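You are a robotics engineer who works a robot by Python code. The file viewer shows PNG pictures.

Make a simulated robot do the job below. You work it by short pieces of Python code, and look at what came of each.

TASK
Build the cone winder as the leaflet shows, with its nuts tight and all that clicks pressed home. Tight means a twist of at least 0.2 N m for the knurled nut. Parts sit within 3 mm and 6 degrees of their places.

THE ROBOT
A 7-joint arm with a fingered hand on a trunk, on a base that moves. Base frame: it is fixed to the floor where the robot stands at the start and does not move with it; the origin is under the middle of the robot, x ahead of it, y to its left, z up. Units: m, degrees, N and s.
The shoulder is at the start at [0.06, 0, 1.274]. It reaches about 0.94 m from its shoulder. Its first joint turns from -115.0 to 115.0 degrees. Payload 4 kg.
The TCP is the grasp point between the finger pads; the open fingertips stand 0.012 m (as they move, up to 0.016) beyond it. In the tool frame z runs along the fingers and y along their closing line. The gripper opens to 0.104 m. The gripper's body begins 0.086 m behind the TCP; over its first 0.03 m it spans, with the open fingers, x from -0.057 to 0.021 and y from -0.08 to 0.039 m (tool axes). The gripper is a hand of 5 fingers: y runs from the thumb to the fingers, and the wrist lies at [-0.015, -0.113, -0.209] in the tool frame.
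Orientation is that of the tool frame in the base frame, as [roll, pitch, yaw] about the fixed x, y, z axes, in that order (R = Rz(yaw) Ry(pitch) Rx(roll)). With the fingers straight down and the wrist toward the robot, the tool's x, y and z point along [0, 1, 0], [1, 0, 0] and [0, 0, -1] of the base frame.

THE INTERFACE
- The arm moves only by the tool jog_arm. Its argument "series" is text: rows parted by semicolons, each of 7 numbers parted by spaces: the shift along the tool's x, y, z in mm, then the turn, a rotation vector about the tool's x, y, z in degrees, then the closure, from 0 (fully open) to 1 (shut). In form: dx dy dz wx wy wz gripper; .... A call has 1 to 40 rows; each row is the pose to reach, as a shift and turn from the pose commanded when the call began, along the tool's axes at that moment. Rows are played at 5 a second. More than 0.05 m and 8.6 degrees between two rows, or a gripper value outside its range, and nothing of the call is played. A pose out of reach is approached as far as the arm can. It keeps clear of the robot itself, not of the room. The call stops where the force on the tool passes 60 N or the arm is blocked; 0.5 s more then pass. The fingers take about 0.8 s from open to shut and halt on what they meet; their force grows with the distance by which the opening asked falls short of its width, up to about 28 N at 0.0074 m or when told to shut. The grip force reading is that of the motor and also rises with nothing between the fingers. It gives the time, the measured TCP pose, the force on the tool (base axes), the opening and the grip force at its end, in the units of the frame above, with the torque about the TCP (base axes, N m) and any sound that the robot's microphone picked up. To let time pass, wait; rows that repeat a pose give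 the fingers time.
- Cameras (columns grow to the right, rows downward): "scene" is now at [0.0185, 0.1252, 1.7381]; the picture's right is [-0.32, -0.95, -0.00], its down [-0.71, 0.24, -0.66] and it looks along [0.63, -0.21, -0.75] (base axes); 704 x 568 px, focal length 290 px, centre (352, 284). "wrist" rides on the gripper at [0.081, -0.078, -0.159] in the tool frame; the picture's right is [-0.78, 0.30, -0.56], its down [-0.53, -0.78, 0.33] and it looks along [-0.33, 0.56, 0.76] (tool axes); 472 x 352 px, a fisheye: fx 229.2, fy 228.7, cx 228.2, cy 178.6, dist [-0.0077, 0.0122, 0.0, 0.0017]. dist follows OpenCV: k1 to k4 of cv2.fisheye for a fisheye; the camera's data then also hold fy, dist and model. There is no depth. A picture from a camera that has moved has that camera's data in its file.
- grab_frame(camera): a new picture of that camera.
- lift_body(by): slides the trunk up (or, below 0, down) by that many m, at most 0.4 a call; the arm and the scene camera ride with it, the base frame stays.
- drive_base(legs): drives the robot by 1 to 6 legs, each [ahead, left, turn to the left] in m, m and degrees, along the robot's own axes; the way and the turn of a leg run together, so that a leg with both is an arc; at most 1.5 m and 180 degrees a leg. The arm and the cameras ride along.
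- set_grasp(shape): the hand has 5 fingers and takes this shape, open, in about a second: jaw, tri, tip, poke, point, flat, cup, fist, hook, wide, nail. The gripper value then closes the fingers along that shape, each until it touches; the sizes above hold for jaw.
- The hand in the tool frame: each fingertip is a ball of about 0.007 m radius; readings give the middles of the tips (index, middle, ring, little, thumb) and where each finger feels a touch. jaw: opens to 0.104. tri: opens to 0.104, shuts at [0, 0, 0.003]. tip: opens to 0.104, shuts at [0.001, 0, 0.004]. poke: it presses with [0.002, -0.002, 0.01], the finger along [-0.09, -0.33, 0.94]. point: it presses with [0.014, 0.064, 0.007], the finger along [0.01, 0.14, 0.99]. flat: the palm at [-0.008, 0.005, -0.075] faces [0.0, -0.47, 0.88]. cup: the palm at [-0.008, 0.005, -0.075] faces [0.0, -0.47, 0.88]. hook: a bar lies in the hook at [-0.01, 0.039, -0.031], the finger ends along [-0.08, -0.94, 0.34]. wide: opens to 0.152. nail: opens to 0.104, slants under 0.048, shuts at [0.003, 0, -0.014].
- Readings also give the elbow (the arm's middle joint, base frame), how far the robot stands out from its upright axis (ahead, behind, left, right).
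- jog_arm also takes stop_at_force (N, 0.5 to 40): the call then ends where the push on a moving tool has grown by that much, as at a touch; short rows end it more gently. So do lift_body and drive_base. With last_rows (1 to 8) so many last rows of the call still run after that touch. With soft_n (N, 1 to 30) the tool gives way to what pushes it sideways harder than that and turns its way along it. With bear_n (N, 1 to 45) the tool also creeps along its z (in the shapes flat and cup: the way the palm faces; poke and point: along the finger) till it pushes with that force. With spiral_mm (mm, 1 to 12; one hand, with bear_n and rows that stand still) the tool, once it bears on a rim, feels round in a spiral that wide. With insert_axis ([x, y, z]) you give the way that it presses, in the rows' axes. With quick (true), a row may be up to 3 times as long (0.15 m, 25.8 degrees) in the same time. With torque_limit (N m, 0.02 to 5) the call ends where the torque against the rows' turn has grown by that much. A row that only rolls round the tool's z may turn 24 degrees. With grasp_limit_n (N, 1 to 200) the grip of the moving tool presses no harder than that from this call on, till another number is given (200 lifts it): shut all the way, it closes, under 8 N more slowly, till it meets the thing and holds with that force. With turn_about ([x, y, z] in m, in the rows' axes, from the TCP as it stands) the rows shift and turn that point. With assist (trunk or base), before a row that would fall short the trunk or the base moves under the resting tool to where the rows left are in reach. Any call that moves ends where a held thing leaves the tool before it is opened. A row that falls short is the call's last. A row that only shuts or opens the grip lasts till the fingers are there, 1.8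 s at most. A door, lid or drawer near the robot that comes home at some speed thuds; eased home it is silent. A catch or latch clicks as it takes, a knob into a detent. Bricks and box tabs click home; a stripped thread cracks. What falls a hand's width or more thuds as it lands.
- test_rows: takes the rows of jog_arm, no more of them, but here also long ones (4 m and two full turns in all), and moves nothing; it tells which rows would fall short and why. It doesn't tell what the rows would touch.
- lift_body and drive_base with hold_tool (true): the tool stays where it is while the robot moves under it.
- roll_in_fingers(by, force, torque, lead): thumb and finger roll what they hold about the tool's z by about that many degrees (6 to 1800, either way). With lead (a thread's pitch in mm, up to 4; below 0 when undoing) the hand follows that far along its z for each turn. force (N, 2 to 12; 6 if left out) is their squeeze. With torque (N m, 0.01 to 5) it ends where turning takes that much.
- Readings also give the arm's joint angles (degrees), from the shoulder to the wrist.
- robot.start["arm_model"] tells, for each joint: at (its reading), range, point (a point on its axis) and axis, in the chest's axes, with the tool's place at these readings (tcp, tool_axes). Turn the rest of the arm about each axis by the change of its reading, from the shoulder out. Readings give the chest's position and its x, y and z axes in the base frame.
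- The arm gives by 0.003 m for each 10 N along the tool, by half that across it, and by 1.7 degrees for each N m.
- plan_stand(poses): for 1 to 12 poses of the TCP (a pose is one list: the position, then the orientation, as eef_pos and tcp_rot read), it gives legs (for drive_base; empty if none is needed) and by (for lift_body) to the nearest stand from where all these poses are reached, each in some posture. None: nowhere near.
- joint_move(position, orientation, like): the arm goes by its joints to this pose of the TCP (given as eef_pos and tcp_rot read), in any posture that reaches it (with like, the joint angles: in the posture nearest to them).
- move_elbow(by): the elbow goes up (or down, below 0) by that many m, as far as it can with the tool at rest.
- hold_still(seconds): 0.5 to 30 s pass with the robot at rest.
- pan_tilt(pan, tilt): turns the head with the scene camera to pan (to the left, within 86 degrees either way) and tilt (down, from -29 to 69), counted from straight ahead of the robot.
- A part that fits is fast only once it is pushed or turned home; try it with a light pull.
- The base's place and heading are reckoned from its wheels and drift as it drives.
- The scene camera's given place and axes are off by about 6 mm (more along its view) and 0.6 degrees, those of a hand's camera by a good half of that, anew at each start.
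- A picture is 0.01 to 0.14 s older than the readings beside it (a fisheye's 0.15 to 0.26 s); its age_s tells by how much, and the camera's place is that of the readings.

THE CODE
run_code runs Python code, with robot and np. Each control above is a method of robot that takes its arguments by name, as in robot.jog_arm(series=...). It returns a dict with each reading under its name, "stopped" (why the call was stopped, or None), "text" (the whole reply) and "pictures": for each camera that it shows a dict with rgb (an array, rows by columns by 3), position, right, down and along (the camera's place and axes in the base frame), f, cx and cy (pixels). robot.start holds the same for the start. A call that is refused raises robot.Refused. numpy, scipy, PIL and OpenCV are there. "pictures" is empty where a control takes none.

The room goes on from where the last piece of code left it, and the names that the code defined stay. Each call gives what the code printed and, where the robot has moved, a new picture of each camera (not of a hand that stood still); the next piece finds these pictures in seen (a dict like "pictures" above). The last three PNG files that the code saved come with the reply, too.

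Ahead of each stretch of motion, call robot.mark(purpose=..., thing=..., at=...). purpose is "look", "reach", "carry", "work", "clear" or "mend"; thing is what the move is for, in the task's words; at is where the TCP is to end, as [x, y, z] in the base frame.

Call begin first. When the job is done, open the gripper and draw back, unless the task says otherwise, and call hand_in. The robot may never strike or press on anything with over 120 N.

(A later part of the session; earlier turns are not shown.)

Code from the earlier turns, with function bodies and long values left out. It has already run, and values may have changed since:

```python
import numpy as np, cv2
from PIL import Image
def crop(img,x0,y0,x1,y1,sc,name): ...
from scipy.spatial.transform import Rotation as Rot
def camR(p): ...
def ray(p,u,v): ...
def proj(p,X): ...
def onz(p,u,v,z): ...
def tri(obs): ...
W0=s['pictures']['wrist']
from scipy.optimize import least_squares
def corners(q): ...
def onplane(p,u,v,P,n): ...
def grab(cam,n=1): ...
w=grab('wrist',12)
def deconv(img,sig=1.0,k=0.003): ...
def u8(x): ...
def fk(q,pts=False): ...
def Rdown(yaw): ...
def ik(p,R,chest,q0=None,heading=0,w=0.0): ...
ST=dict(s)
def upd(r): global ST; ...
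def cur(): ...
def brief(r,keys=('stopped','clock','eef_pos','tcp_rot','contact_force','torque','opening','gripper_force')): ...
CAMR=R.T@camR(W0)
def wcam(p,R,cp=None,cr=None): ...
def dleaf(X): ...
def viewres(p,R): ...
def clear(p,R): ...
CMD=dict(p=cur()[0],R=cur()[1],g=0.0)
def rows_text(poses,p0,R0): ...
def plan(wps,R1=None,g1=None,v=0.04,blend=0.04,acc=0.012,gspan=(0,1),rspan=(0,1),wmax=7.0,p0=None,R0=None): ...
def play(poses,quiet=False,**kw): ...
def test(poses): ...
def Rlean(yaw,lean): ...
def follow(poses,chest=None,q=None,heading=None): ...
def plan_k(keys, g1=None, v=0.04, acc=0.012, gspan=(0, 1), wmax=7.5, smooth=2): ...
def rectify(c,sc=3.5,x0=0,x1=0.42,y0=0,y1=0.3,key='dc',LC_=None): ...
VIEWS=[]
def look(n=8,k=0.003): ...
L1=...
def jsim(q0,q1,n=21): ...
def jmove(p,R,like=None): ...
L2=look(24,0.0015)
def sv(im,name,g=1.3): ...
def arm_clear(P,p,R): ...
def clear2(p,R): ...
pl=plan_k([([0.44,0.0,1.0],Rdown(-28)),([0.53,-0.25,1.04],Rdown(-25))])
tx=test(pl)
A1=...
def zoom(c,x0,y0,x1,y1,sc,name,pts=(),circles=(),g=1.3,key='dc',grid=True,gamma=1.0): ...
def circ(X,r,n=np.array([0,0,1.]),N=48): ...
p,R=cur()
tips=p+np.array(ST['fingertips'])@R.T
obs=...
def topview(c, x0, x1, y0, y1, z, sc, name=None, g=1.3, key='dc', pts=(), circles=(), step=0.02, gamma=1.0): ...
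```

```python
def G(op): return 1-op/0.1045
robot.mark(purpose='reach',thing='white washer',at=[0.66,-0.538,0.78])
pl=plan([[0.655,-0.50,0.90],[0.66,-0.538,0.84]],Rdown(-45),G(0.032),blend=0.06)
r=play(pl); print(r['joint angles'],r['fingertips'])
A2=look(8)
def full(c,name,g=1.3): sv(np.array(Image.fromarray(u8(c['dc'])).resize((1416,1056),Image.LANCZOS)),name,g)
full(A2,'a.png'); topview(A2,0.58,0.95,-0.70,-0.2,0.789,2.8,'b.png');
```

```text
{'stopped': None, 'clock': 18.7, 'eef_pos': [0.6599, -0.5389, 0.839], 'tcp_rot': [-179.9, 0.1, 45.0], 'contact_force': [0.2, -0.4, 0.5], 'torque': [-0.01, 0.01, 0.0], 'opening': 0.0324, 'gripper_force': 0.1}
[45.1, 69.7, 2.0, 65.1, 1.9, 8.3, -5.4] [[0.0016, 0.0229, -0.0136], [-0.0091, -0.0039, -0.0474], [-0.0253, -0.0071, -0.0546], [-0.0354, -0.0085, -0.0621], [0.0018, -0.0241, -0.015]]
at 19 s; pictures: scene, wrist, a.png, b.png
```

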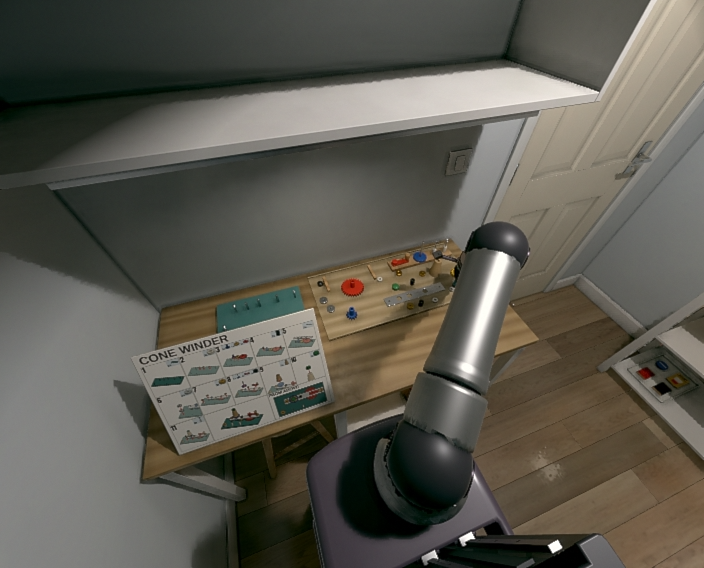

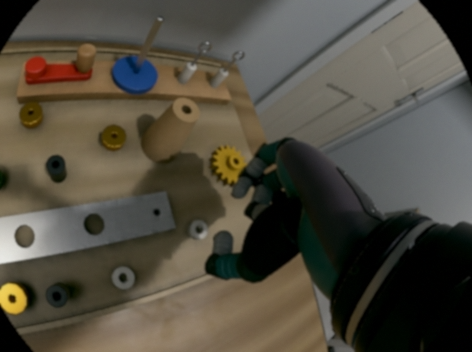

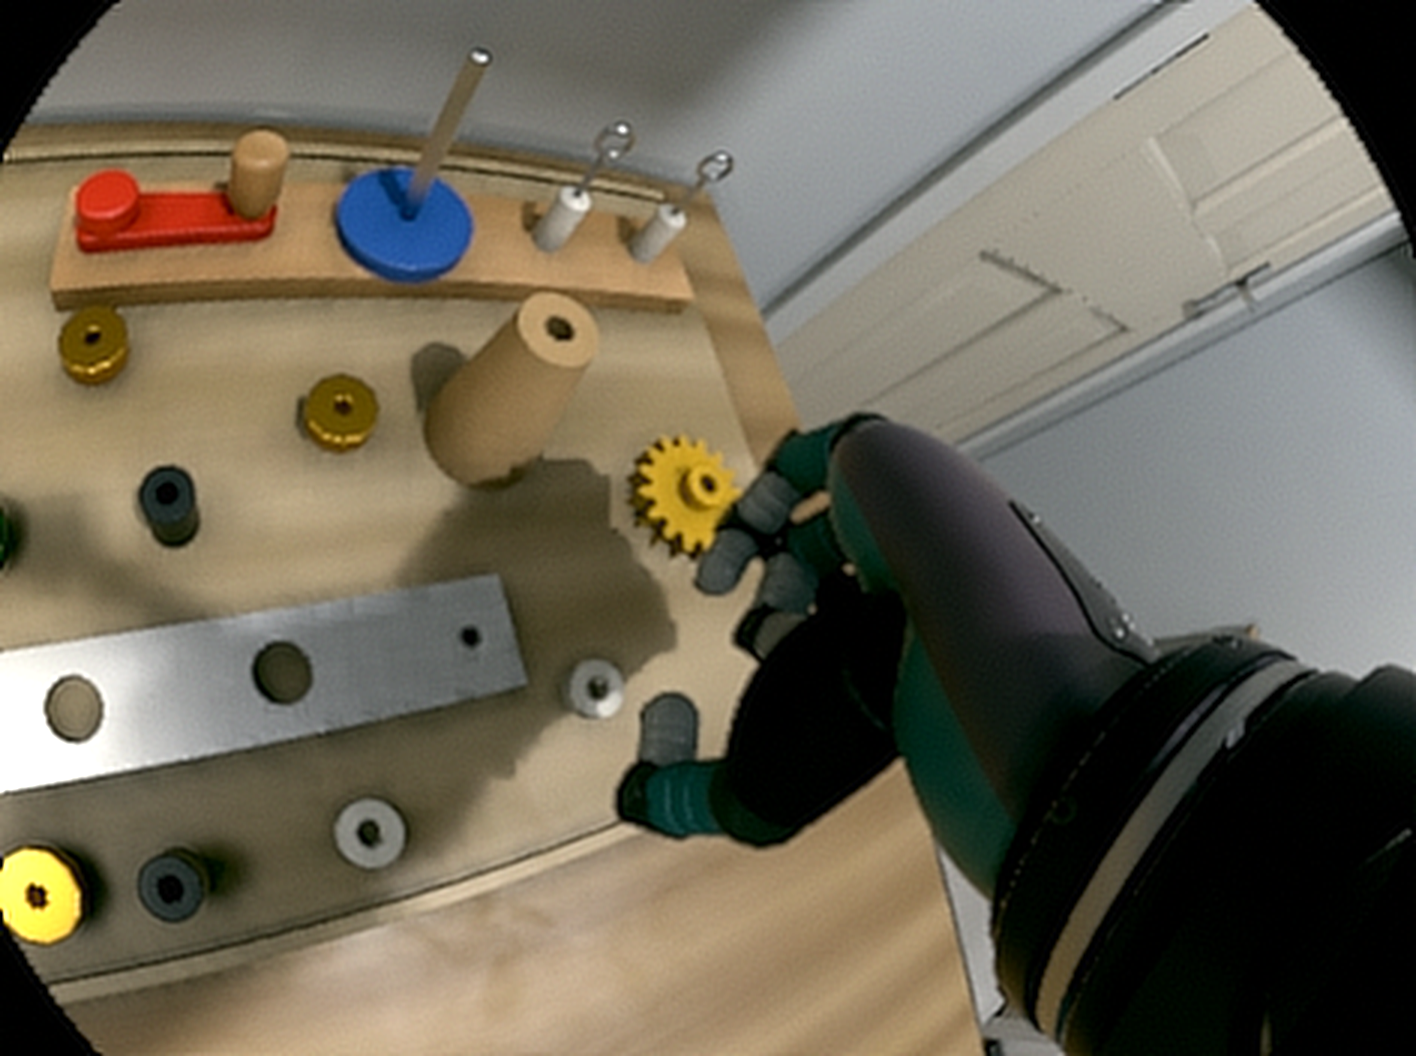

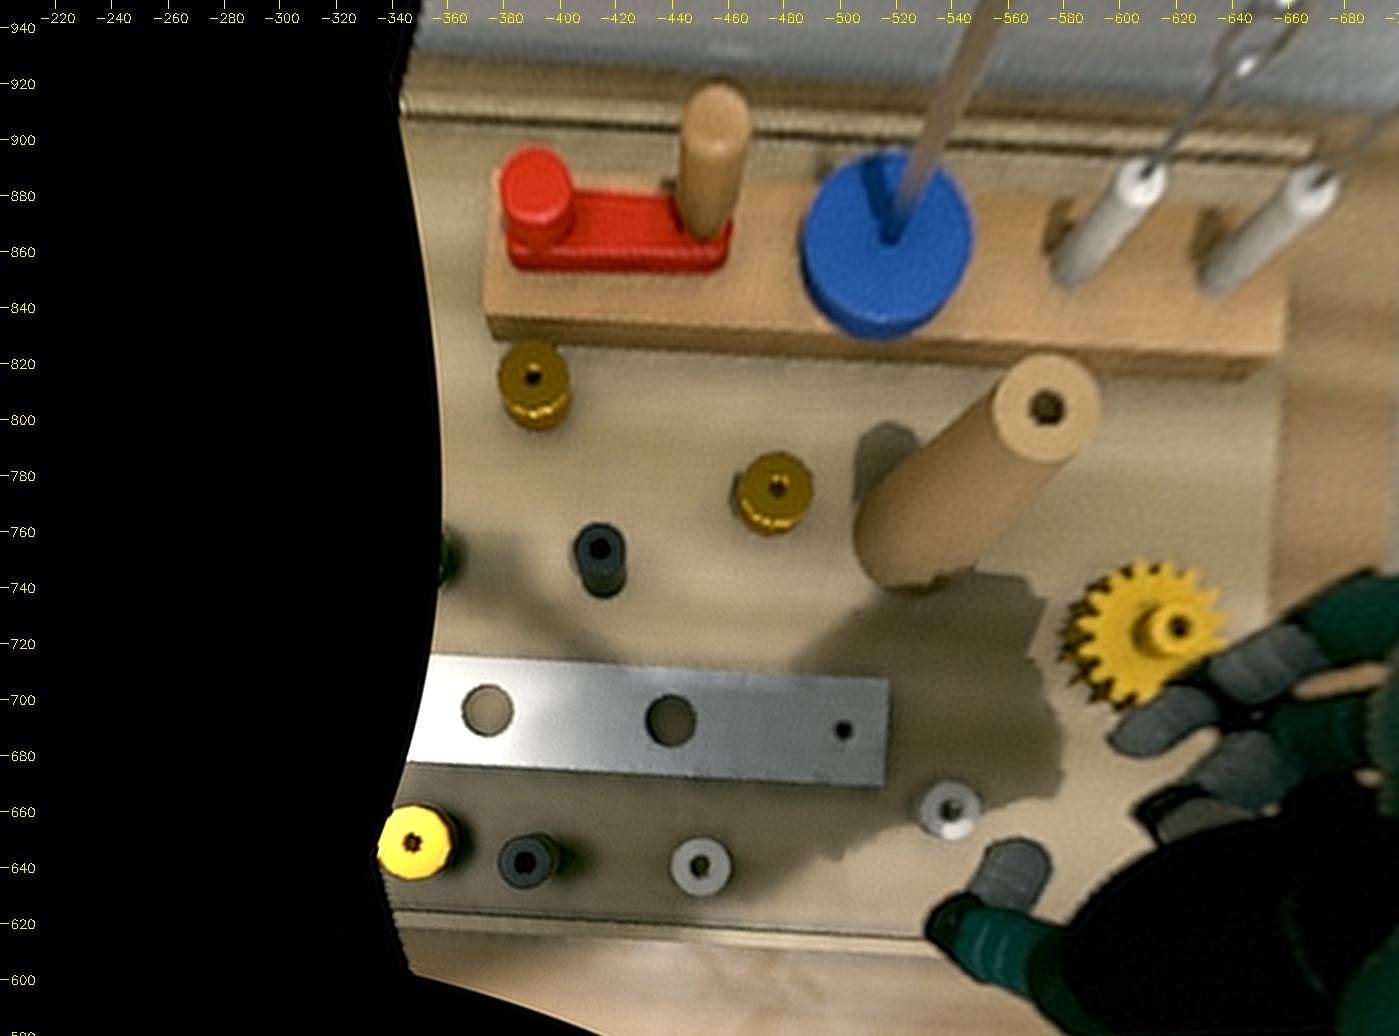

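```python
from scipy.ndimage import map_coordinates
from scipy.optimize import minimize
def samp(c,X,key='dc'):
    uv=proj(c,X)
    if 'spl' not in c:
        from scipy.ndimage import spline_filter
        c['spl']=[spline_filter(c[key][...,k],3) for k in range(3)]
    return np.stack([map_coordinates(c['spl'][k],[uv[...,1],uv[...,0]],order=3,prefilter=False,mode='nearest') for k in range(3)],-1)
def fitcirc(c,X,r,span=0.0025,arc=None,fixr=False,it=3,N=48):
    # edge points along radial lines, robust circle fit in the plane z=X[2]
    X=np.array(X,float); t=np.linspace(0,2*np.pi,N,endpoint=False) if arc is None else np.radians(np.linspace(arc[0],arc[1],N))
    D=np.stack([np.cos(t),np.sin(t),0*t],1)
    for k in range(it):
        sp=span/(1+0.6*k); rr=r+np.linspace(-sp,sp,41); I=samp(c,X+rr[None,:,None]*D[:,None,:])
        g=np.linalg.norm(np.gradient(I,axis=1),axis=2); j=g[:,1:-1].argmax(1)+1; E=X+rr[j,None]*D; w_=np.sqrt(g[np.arange(N),j]/np.median(g[np.arange(N),j])).clip(0,1.2)
        f=lambda q:w_*(np.hypot(E[:,0]*1e3-q[0],E[:,1]*1e3-q[1])-(r*1e3 if fixr else q[2]))
        o=least_squares(f,[X[0]*1e3,X[1]*1e3,r*1e3],loss='cauchy',f_scale=0.25); X[:2]=o.x[:2]/1e3; r=r if fixr else o.x[2]/1e3
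    return X,r,np.median(np.abs(f(o.x)))
for c in (A1,A2,L1,L2):
    p,R=c['tcp']; print(R.T@(c['position']-p),np.degrees(Rot.from_matrix(CAMR.T@R.T@camR(c)).as_rotvec()))
OBS=[]   # (view, name, u, v, sigma)
def addc(c,name,x,y,r,z=0.789,**kw):
    X,r2,e=fitcirc(c,[x/1e3,y/1e3,z],r/1e3,**kw); uv=proj(c,X); OBS.append((c,name,uv[0],uv[1],0.3)); print(name,(X*1e3).round(1),round(r2*1e3,2),round(e,2)); return circ(X,r2)
C2=[addc(A2,'bh3',696,-374.5,9),addc(A2,'bh4',692,-440,9),addc(A2,'bh5',689,-501.5,3,span=.0015),addc(A2,'ww2',640.3,-450.5,10.5),addc(A2,'n3',648.7,-347.5,3,span=.0015),addc(A2,'sp2',642,-387.7,4,span=.0015),addc(A2,'sp1',754,-414.5,4,span=.0015),addc(A2,'n1',815,-390.5,3,span=.0015),addc(A2,'n2',775.5,-478,3,span=.0015),addc(A2,'ww3',660.5,-540,3.7,span=.0015),addc(A2,'cone',804,-574,6,span=.002),addc(A2,'yel',726,-621,4,span=.0015)]
C1=[addc(A1,'bh1',698,-290.5,3,span=.0015),addc(A1,'bh2',696.3,-330,9),addc(A1,'bh3',694,-372,9),addc(A1,'bh4',690.5,-437.5,9),addc(A1,'ww2',639,-450,3.5,span=.0015),addc(A1,'n3',648.3,-351.5,3,span=.0015),addc(A1,'sp2',643.5,-400,3.5,span=.0015),addc(A1,'sp1',753,-426,3.5,span=.0015),addc(A1,'n1',811.3,-394,3,span=.0015),addc(A1,'n2',773.5,-480.5,3,span=.0015),addc(A1,'ww1',811,-307,3.5,span=.0015),addc(A1,'red',838,-189.5,4.5,span=.0015),addc(A1,'blue',706.5,-131.5,4.5,span=.0015),addc(A1,'sw1',797,-68.5,3,span=.0015),addc(A1,'sw2',750,-81,3,span=.0015)]
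topview(A2,0.62,0.83,-0.64,-0.33,0.789,4.5,'a.png',circles=C2);topview(A1,0.62,0.85,-0.50,-0.05,0.789,3.3,'b.png',circles=C1);
```

```text
[ 0.0816 -0.0786 -0.1601] [-0.0016 -0.1125 -0.1461]
[ 0.0813 -0.0778 -0.1599] [ 0.0745 -0.1631 -0.0306]
[ 0.0814 -0.0778 -0.1604] [ 0.014  -0.1921 -0.1524]
[ 0.0812 -0.079  -0.1581] [ 0.0102 -0.0903 -0.0881]
bh3 [ 696.3 -374.   789. ] 9.42 0.06
bh4 [ 692.7 -439.5  789. ] 9.34 0.11
bh5 [ 689.3 -501.4  789. ] 2.59 0.11
ww2 [ 640.6 -450.3  789. ] 10.26 0.1
n3 [ 649.1 -347.1  789. ] 3.37 0.14
sp2 [ 642.1 -387.5  789. ] 3.75 0.1
sp1 [ 754.1 -414.1  789. ] 3.61 0.03
n1 [ 815.2 -390.3  789. ] 2.56 0.11
n2 [ 775.4 -477.6  789. ] 2.87 0.14
ww3 [ 660.7 -539.7  789. ] 4.2 0.18
cone [ 804.4 -573.7  789. ] 6.23 0.19
yel [ 726.2 -621.   789. ] 3.89 0.07
bh1 [ 698.2 -290.   789. ] 3.01 0.1
bh2 [ 696.3 -329.5  789. ] 9.26 0.24
bh3 [ 694.2 -371.5  789. ] 9.37 0.17
bh4 [ 690.9 -437.1  789. ] 9.17 0.18
ww2 [ 639.1 -449.8  789. ] 2.27 0.07
n3 [ 648.3 -350.7  789. ] 2.26 0.16
sp2 [ 643.7 -398.8  789. ] 3.18 0.12
sp1 [ 754.6 -427.   789. ] 4.53 0.14
n1 [ 811.6 -393.8  789. ] 2.23 0.1
n2 [ 774.  -479.7  789. ] 2.35 0.14
ww1 [ 811.3 -306.4  789. ] 3.33 0.32
red [ 838.4 -188.8  789. ] 4.38 0.09
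blue [ 706.8 -130.8  789. ] 4.02 0.15
sw1 [797.  -69.2 789. ] 1.84 0.18
sw2 [750.2 -81.1 789. ] 2.61 0.18
at 19 s; pictures: a.png, b.png
```

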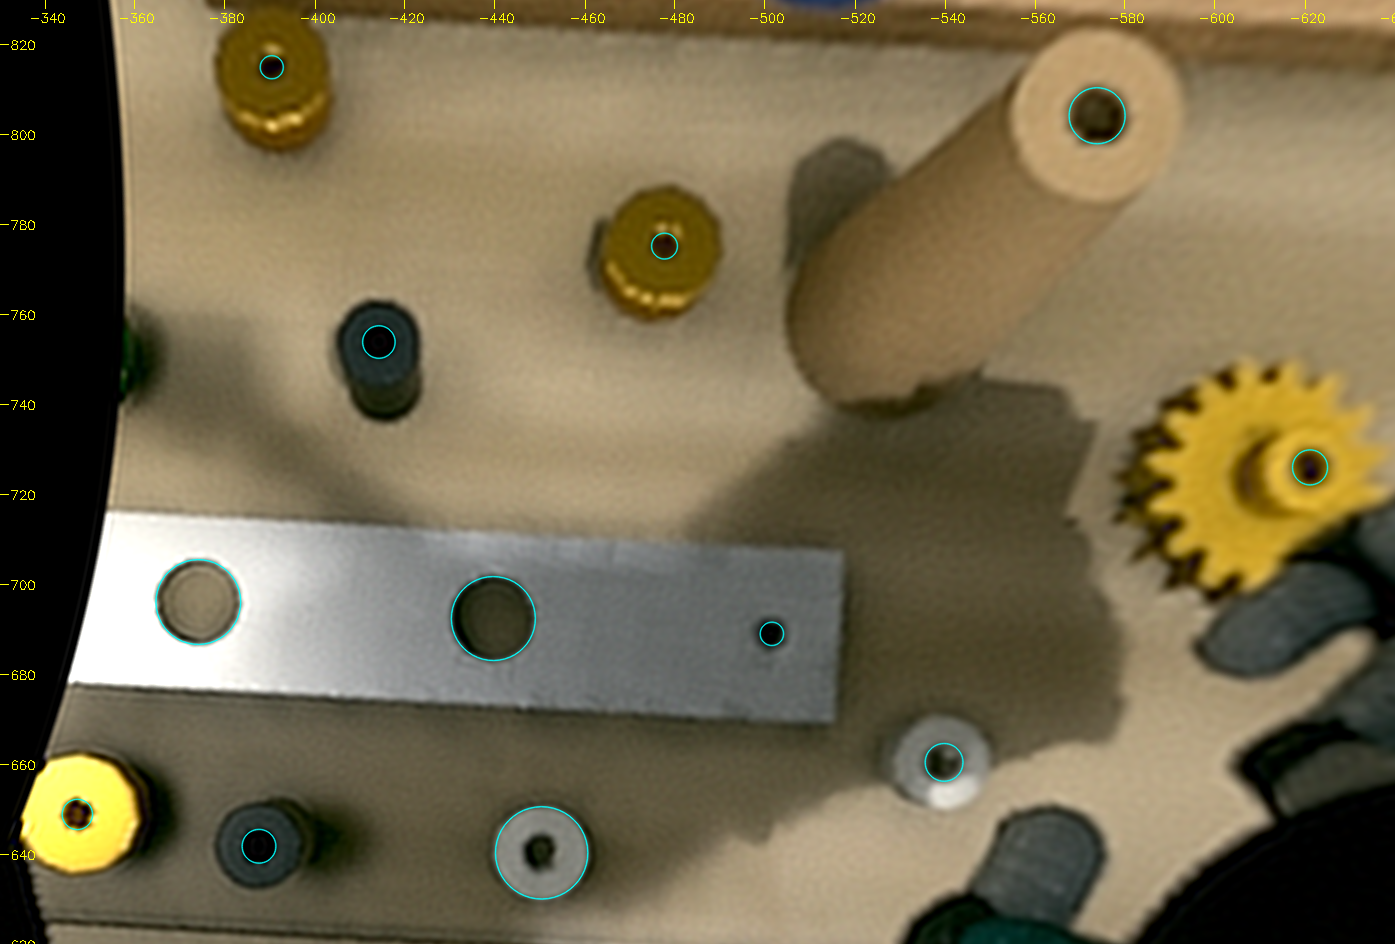

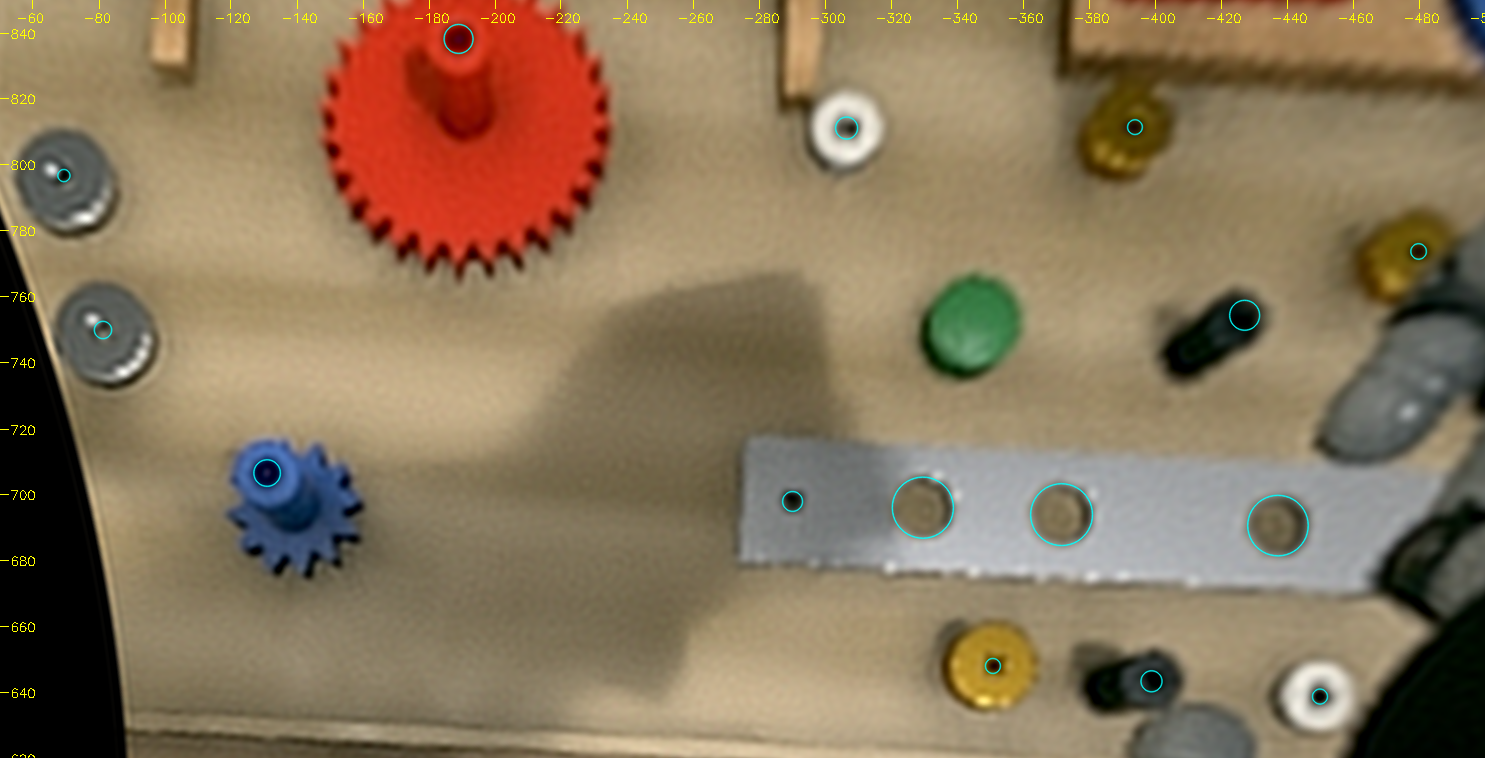

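```python
# nominal mount = mean over the views
def nominal():
    ps=[];rs=[]
    for c in VIEWS:
        p,R=c['tcp']; ps.append(R.T@(c['position']-p)); rs.append(R.T@camR(c))
    return np.mean(ps,0),Rot.from_matrix(rs).mean().as_matrix()
CAMP,CAMR=nominal(); print(CAMP)
A2['tips']=np.array(ST['fingertips']); A1['tips']=np.array([[0.0003, 0.0279, -0.014], [-0.0091, -0.0039, -0.0474], [-0.0253, -0.0071, -0.0546], [-0.037, -0.0081, -0.0619], [0.0017, -0.0278, -0.0151]])
TC=wcam(np.zeros(3),np.eye(3))
print(proj(TC,A2['tips'][[0,4]]),proj(TC,A1['tips'][[0,4]]))
o1=zoom(A2,200,165,270,280,9,None,gamma=0.6); o2=zoom(A1,200,165,270,280,9,None,gamma=0.7)
Image.fromarray(np.hstack([o1,o2])).save('a.png')
```

```text
[ 0.0814 -0.0783 -0.1597]
[[240.8881 193.3603]
 [224.7444 243.2439]] [[243.8583 189.2989]
 [223.4112 247.6908]]
at 19 s; pictures: a.png
```

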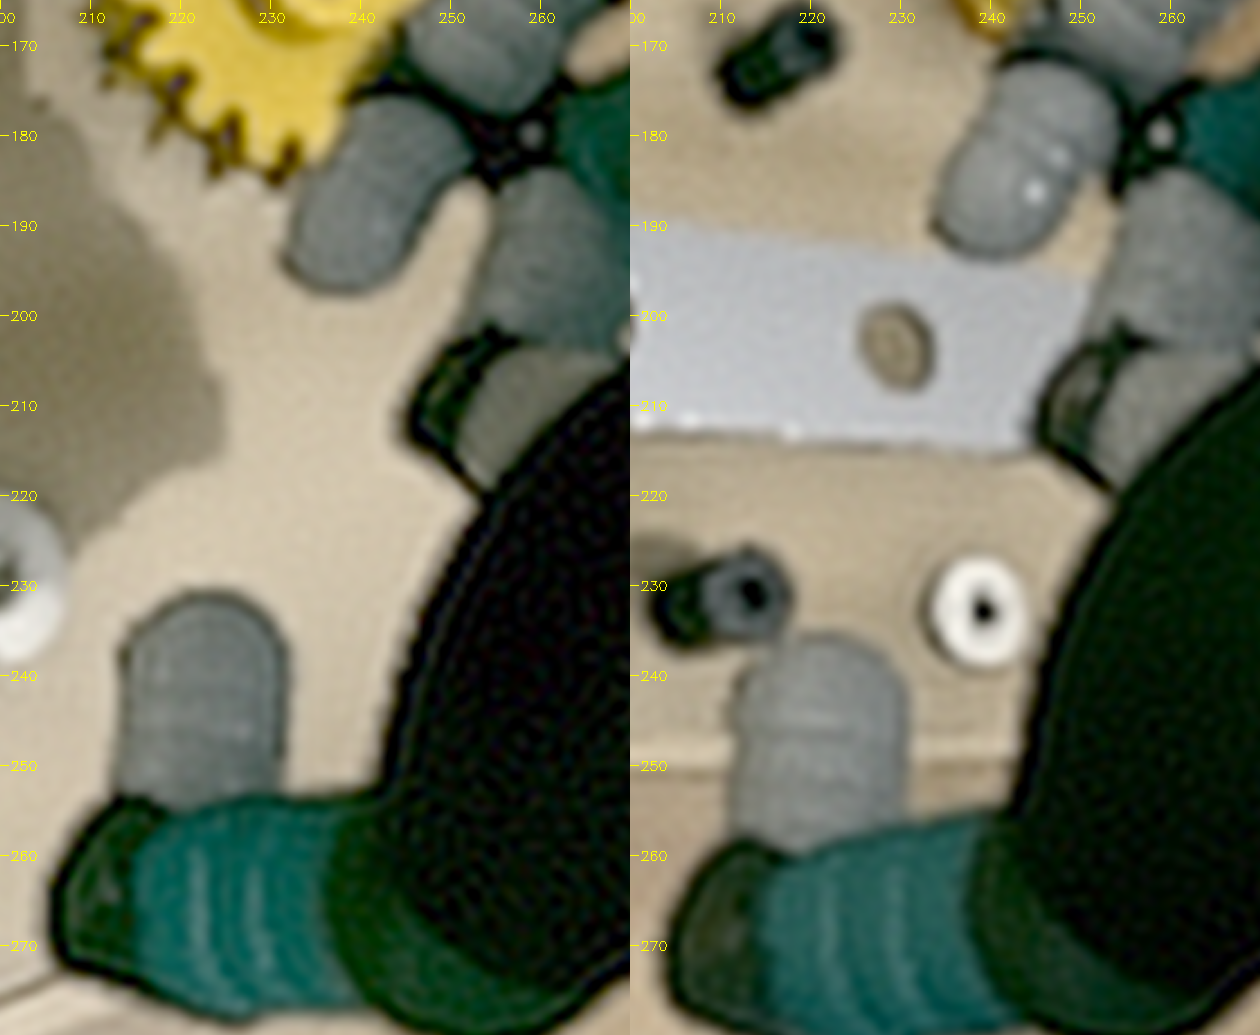

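```python
TIPOBS=[(A2['tips'][0],239.0,190.3),(A2['tips'][4],222.8,240.0),(A1['tips'][0],241.5,186.5),(A1['tips'][4],221.1,244.8)]
DELTA=np.zeros(6); LM={}
def corr(c,d=None,e=None):
    d=DELTA if d is None else d
    M=camR(c); U,_,Vt=np.linalg.svd(M); M=U@Vt; pos=np.array(c['position'])+M@d[:3]*1e-3; M=M@Rot.from_rotvec(np.radians(d[3:])).as_matrix()
    if e is not None:
        Re=Rot.from_rotvec(np.radians(e[3:])).as_matrix(); pos=pos+e[:3]*1e-3; M=Re@M
    o={k:c[k] for k in('f','fy','cx','cy','dist','model')}; o.update(position=pos,right=M[:,0],down=M[:,1],along=M[:,2])
    for k in('dc','avg','rgb','spl'):
        if k in c: o[k]=c[k]
    o['raw']=c.get('raw',c); return o
ZPRI={}
def BA(sp=0.4,sr=0.06,verbose=True,usetips=True):
    global DELTA,LM,VE
    vs=[]; 
    for o in OBS:
        if not any(o[0] is v for v in vs): vs.append(o[0])
    vi=[[i for i,v in enumerate(vs) if v is o[0]][0] for o in OBS]
    names=sorted({o[1] for o in OBS if sum(p[1]==o[1] for p in OBS)>1 or o[1] in ZPRI}); use=[k for k,o in enumerate(OBS) if o[1] in names]
    X0=[]
    for n in names:
        ob=[(corr(o[0]),o[2],o[3]) for o in OBS if o[1]==n]
        X0.append(onz(*ob[0],ZPRI[n][0]) if n in ZPRI else tri(ob)[0])
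    nv=len(vs); li=np.array([names.index(OBS[k][1]) for k in use]); vv=np.array([vi[k] for k in use]); UV=np.array([OBS[k][2:4] for k in use]); SG=np.array([OBS[k][4] for k in use])
    TP=np.array([t[0] for t in TIPOBS]); TU=np.array([t[1:] for t in TIPOBS])
    def res(x,raw=False):
        d=x[:6]; E=x[6:6+6*nv].reshape(nv,6); X=x[6+6*nv:].reshape(-1,3)*1e-3; r=np.zeros((len(use),2))
        for i,v in enumerate(vs):
            m=vv==i
            if m.any(): r[m]=proj(corr(v,d,E[i]),X[li[m]])-UV[m]
        rt=proj(corr(TC,d),TP)-TU
        if raw: return r,rt
        zp=[(X[names.index(n),2]-z)/sz for n,(z,sz) in ZPRI.items() if n in names]
        return np.r_[(r/SG[:,None]).ravel(),rt.ravel()/0.7*usetips,d[:3]/3,d[3:]/0.3,(E[:,:3]/sp).ravel(),(E[:,3:]/sr).ravel(),zp]
    o=least_squares(res,np.r_[DELTA,np.zeros(6*nv),np.ravel(X0)*1e3],loss='soft_l1',f_scale=2)
    DELTA=o.x[:6]; VE={id(v):o.x[6+6*i:12+6*i] for i,v in enumerate(vs)}; LM=dict(zip(names,o.x[6+6*nv:].reshape(-1,3)*1e-3)); r,rt=res(o.x,True)
    cov=np.linalg.inv(o.jac.T@o.jac); sd=np.sqrt(np.diag(cov))
    if verbose:
        print('delta',DELTA.round(2),'+-',sd[:6].round(2),'rms',r.std().round(2),'tips',rt.mean(0).round(2))
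        print('view err',np.array(list(VE.values()))[-4:].round(2))
        for i,n in enumerate(names):
            if verbose is True or n in verbose: print(n,(LM[n]*1e3).round(1),sd[6+6*nv+3*i:9+6*nv+3*i].round(1),np.abs(r[li==i]).max().round(2),(li==i).sum())
BA(usetips=False); BA()
print(onz(corr(A2),*[o for o in OBS if o[1]=='ww3'][0][2:4],LM['ww2'][2]))
```

```text
delta [ 0.77 -0.21  0.66  0.19  0.06 -0.08] +- [2.86 2.93 2.88 0.23 0.2  0.28] rms 0.15 tips [0.89 4.16]
view err [[-0.06 -0.01 -0.01 -0.    0.01  0.01]
 [ 0.06  0.01  0.01  0.   -0.02 -0.01]]
bh3 [ 696.9 -374.7  785.9] [3.3 2.8 3.4] 0.06 2
bh4 [ 693.4 -441.2  785.8] [3.3 2.8 3.6] 0.1 2
n1 [ 811.1 -392.3  794.5] [3.8 3.1 3.5] 0.48 2
n2 [ 773.7 -477.8  793.3] [3.7 3.  3.8] 0.07 2
n3 [ 649.4 -350.3  793.2] [3.1 2.8 3.3] 0.11 2
sp1 [ 746.9 -416.3  806.4] [3.5 2.9 3.5] 0.59 2
sp2 [ 643.6 -391.7  803.4] [3.1 2.7 3.4] 0.1 2
ww2 [ 640.9 -451.9  788.7] [3.1 2.7 3.6] 0.0 2
delta [ 1.57  3.09  0.42  0.18  0.03 -0.06] +- [0.64 0.7  1.74 0.19 0.18 0.26] rms 0.15 tips [0.02 0.04]
view err [[-0.12 -0.04  0.01 -0.01  0.02  0.02]
 [ 0.12  0.04 -0.01  0.01 -0.02 -0.  ]]
bh3 [ 693.3 -374.7  786.4] [0.9 1.3 1.9] 0.07 2
bh4 [ 689.9 -440.9  786.4] [0.8 1.3 2.1] 0.1 2
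n1 [ 807.1 -392.3  794.9] [1.3 1.4 2. ] 0.45 2
n2 [ 769.7 -477.4  793.8] [1.3 1.5 2.4] 0.09 2
n3 [ 646.1 -350.5  793.7] [0.9 1.2 1.8] 0.13 2
sp1 [ 743.2 -416.2  806.9] [1.  1.3 2. ] 0.61 2
sp2 [ 640.3 -391.7  803.8] [0.7 1.2 1.8] 0.13 2
ww2 [ 637.6 -451.6  789.2] [0.7 1.2 2.1] 0.02 2
[ 0.658  -0.5407  0.7892]
at 19 s; pictures: none, as the robot has not moved
```

```python
def tcp_for(X,R,off): return np.array(X)-R@np.array(off)
Rp=Rdown(-45); Xw=np.array([0.658,-0.5407,0.789])
tgt=tcp_for(Xw,Rp,[0.002,-0.0005,0]); tgt[2]=0.7815
r=play(plan([tgt+[0,0,0.015],tgt],Rp,acc=0.008)); print(r['fingertips'])
A3=look(6); c=corr(A3)
X,rr,e=fitcirc(c,Xw,0.010); print(X,rr,e); X2,rr2,e=fitcirc(c,Xw,0.0035,span=.0015); print(X2,rr2,e)
p,R=cur(); tips=p+np.array(ST['fingertips'])@R.T; print(tips[[0,4]],tips[[0,4]].mean(0))
zoom(c,170,150,290,290,8,'a.png',pts=tips[[0,4]],circles=[circ(X,rr),circ(X2,rr2)],gamma=0.7);
```

```text
{'stopped': None, 'clock': 20.1, 'eef_pos': [0.6578, -0.542, 0.7807], 'tcp_rot': [-180.0, 0.1, 45.0], 'contact_force': [0.0, 0.4, 1.7], 'torque': [-0.02, 0.02, 0.0], 'opening': 0.0322, 'gripper_force': 0.0}
[[0.0016, 0.0229, -0.0136], [-0.0091, -0.0039, -0.0474], [-0.0253, -0.0071, -0.0546], [-0.0354, -0.0085, -0.0621], [0.0018, -0.0241, -0.015]]
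[ 0.657  -0.5389  0.789 ] 0.010258718562022106 0.18492399245838959
[ 0.6574 -0.5397  0.789 ] 0.0028149816134384106 0.15164964920419569
[[ 0.6751 -0.557   0.7943]
 [ 0.6421 -0.5237  0.7957]] [ 0.6586 -0.5404  0.795 ]
at 20 s; pictures: scene, wrist, a.png
```

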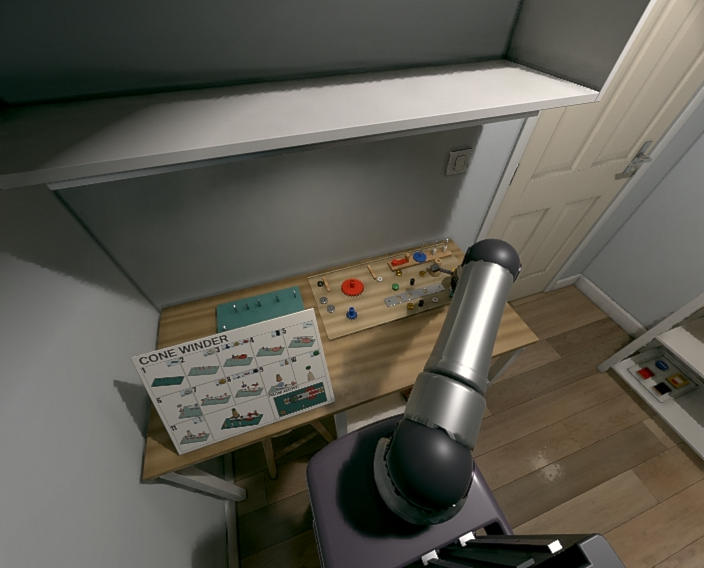

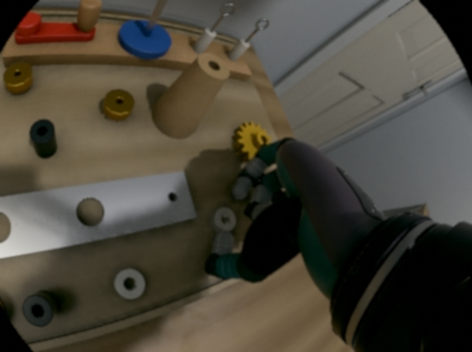

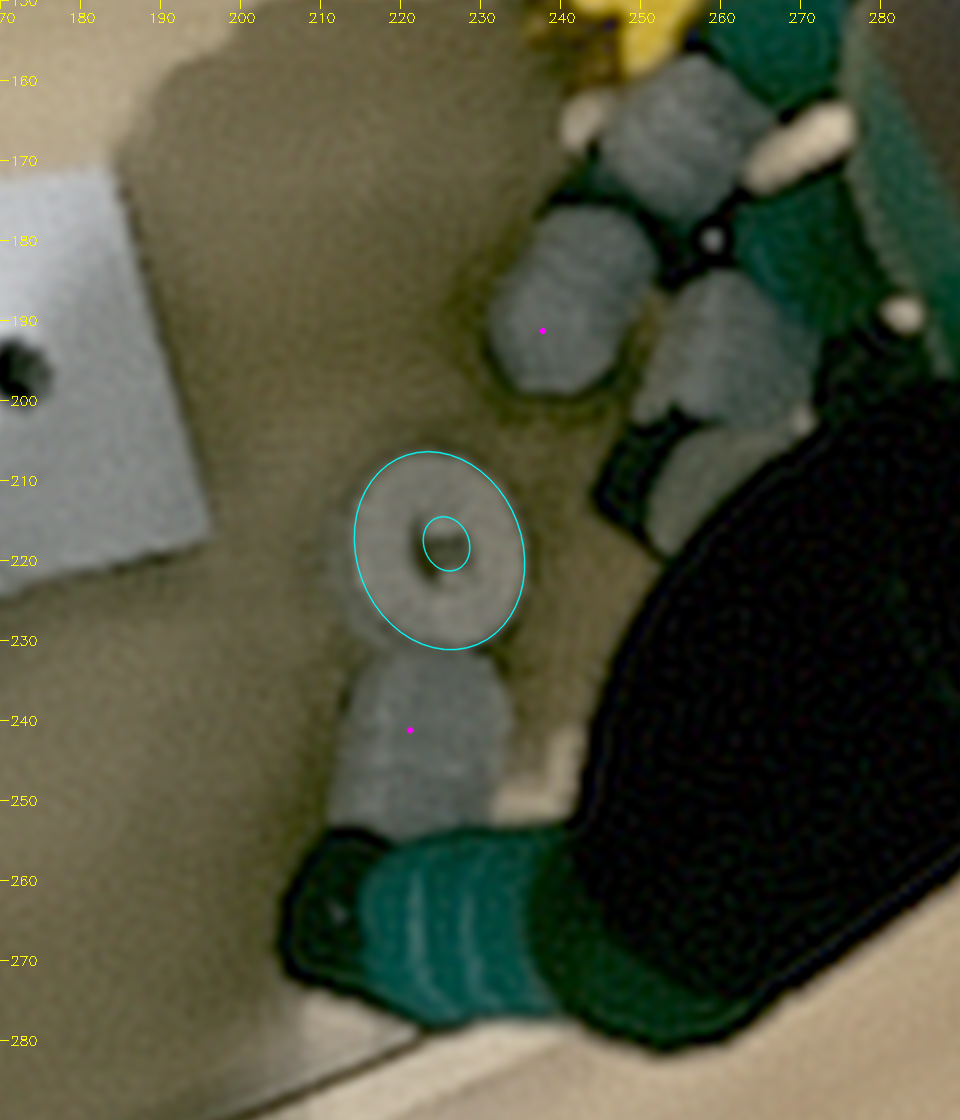

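```python
def toolpose(c):
    c=c.get('raw',c); U,_,Vt=np.linalg.svd(camR(c)); R=U@Vt@CAMR.T; return np.array(c['position'])-R@CAMP,R
print(toolpose(A3)[0],CMD['p'])
def still(n,g=None): return [(CMD['p'].copy(),CMD['R'].copy(),CMD['g'] if g is None else g)]*n
r=play(still(4),bear_n=3); print(r['text'])
```

```text
[ 0.6582 -0.5432  0.781 ] [ 0.6569 -0.5425  0.7815]
{'stopped': None, 'clock': 21.1, 'eef_pos': [0.6578, -0.5418, 0.7804], 'tcp_rot': [179.8, -0.1, 45.0], 'contact_force': [-0.4, 0.8, 2.3], 'torque': [-0.05, -0.07, -0.04], 'opening': 0.0324, 'gripper_force': 0.2}
clock: 21.1
eef_pos: [0.6578, -0.5418, 0.7804]
tcp_rot: [179.8, -0.1, 45.0]
contact_force: [-0.4, 0.8, 2.3]
mean force: [0.51, -0.27, 2.48]
torque: [-0.05, -0.07, -0.04]
opening: 0.0324
gripper_force: 0.2
shape: nail
fingertips: [[0.0016, 0.0229, -0.0136], [-0.0091, -0.0039, -0.0474], [-0.0253, -0.0071, -0.0546], [-0.0354, -0.0085, -0.0621], [0.0018, -0.0241, -0.015]]
touch: [[0.0061, 0.02, -0.0074], -, -, -, -]
joint angles: [45.9, 77.7, 2.8, 59.9, 1.6, 5.3, -6.1]
elbow: [0.4003, -0.3017, 1.2483]
joints allow a turn about the tool's z of: [80.0, -60.0]
trunk travel left (down, up): [-0.754, 0.236]
robot x, y, heading: [0.1187, -0.038, -3.5]
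stands out: [0.624, 0.276, 0.276, 0.531]
chest position: [0.1189, -0.0403, 1.1759]
chest axes: [[0.9981, -0.0608, -0.0014], [0.0608, 0.9981, 0.0008], [0.0013, -0.0009, 1.0]]
head pan, tilt: [-18.8, 48.4]
at 21 s; pictures: scene, wrist
```

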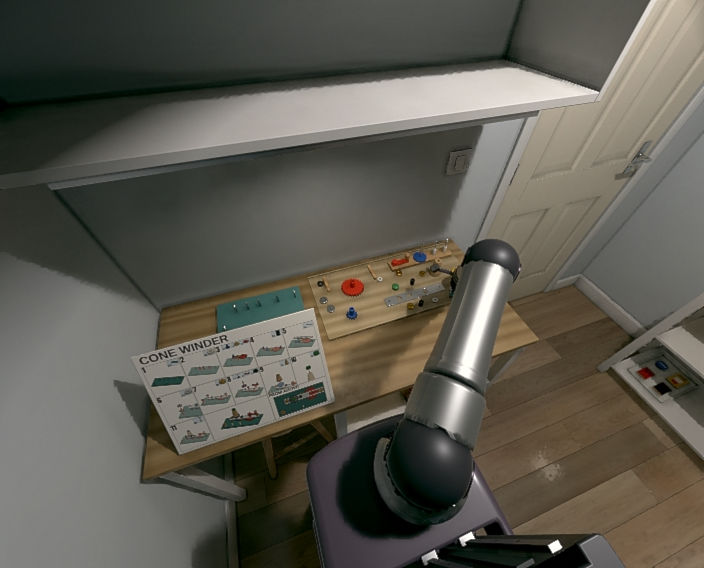

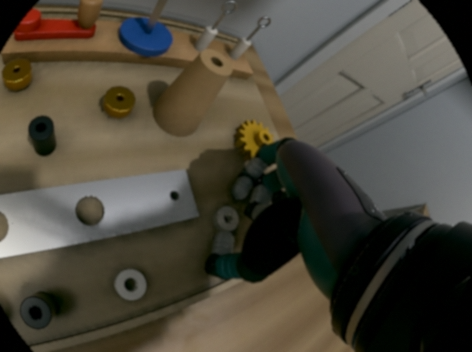

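```python
A4=look(6)
def addauto(c,name,r,X=None,span=0.0015,sig=0.3,**kw):
    X=LM[name] if X is None else X; cc=corr(c); X2,r2,e=fitcirc(cc,X,r/1e3,span=span,**kw); uv=proj(cc,X2); c['spl']=cc['spl']
    OBS[:]=[o for o in OBS if not(o[0] is c and o[1]==name)]
    OBS.append((c,name,uv[0],uv[1],sig)); print(name,((X2-X)*1e3).round(1)[:2],round(r2*1e3,2),round(e,2),end=' | '); return circ(X2,r2)
CC=[]
for c in (A3,A4):
    CC=[addauto(c,'bh4',9.3),addauto(c,'ww2',10.2),addauto(c,'n1',2.6),addauto(c,'n2',2.6),addauto(c,'sp1',3.4),addauto(c,'sp2',3.4),addauto(c,'bh5',2.8,X=np.array([.686,-.503,.7864]),span=0.002)]
BA()
c=corr(A4); topview(c,0.62,0.83,-0.60,-0.35,0.7825,5.5,'a.png',gamma=0.7)
c=corr(A1); topview(c,0.62,0.83,-0.60,-0.35,0.7825,4,'b.png',gamma=0.7);
```

```text
bh4 [-1.8  0.3] 9.42 0.07 | ww2 [-0.8  0.3] 10.03 0.06 | n1 [-0.9  0.7] 1.22 0.09 | n2 [ 0.3 -0.7] 1.26 0.17 | sp1 [ 1.2 -0.3] 3.87 0.27 | sp2 [-1.  -0.7] 3.52 0.09 | bh5 [-0.7  0.9] 3.26 0.16 | bh4 [-1.   0.5] 9.73 0.08 | ww2 [-1.4  0.1] 10.28 0.08 | n1 [-0.4  1.4] 2.57 0.21 | n2 [0.3 0.8] 2.67 0.07 | sp1 [-1.2  0.8] 3.58 0.08 | sp2 [-1.7  1. ] 3.62 0.13 | bh5 [-0.1 -0.5] 3.25 0.11 | delta [ 1.18  2.44  0.35 -0.02  0.13 -0.21] +- [0.53 0.59 1.74 0.15 0.15 0.27] rms 0.5 tips [0.02 0.02]
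view err [[-0.61  0.14  0.14  0.01  0.04  0.06]
 [ 0.11 -0.02  0.01 -0.   -0.02 -0.01]
 [ 0.08  0.23  0.35 -0.01  0.02  0.03]
 [ 0.31 -0.37 -0.57  0.01 -0.03 -0.08]]
bh3 [ 692.3 -374.6  787.4] [0.8 1.2 1.8] 0.08 2
bh4 [ 688.7 -440.5  787.6] [0.6 1.1 1.9] 1.16 4
bh5 [ 686.3 -504.4  783.1] [0.8 2.1 4.4] 0.89 3
n1 [ 805.2 -391.9  795.7] [1.  1.3 1.8] 0.35 4
n2 [ 767.8 -476.4  796.2] [1.1 1.3 2. ] 0.65 4
n3 [ 645.3 -350.5  794.7] [0.8 1.2 1.7] 0.16 2
sp1 [ 742.1 -416.1  807.6] [0.8 1.2 1.8] 2.65 4
sp2 [ 639.4 -391.6  804.7] [0.6 1.1 1.6] 0.91 4
ww2 [ 636.8 -451.2  790.5] [0.5 1.1 1.9] 0.47 4
at 21 s; pictures: a.png, b.png
```

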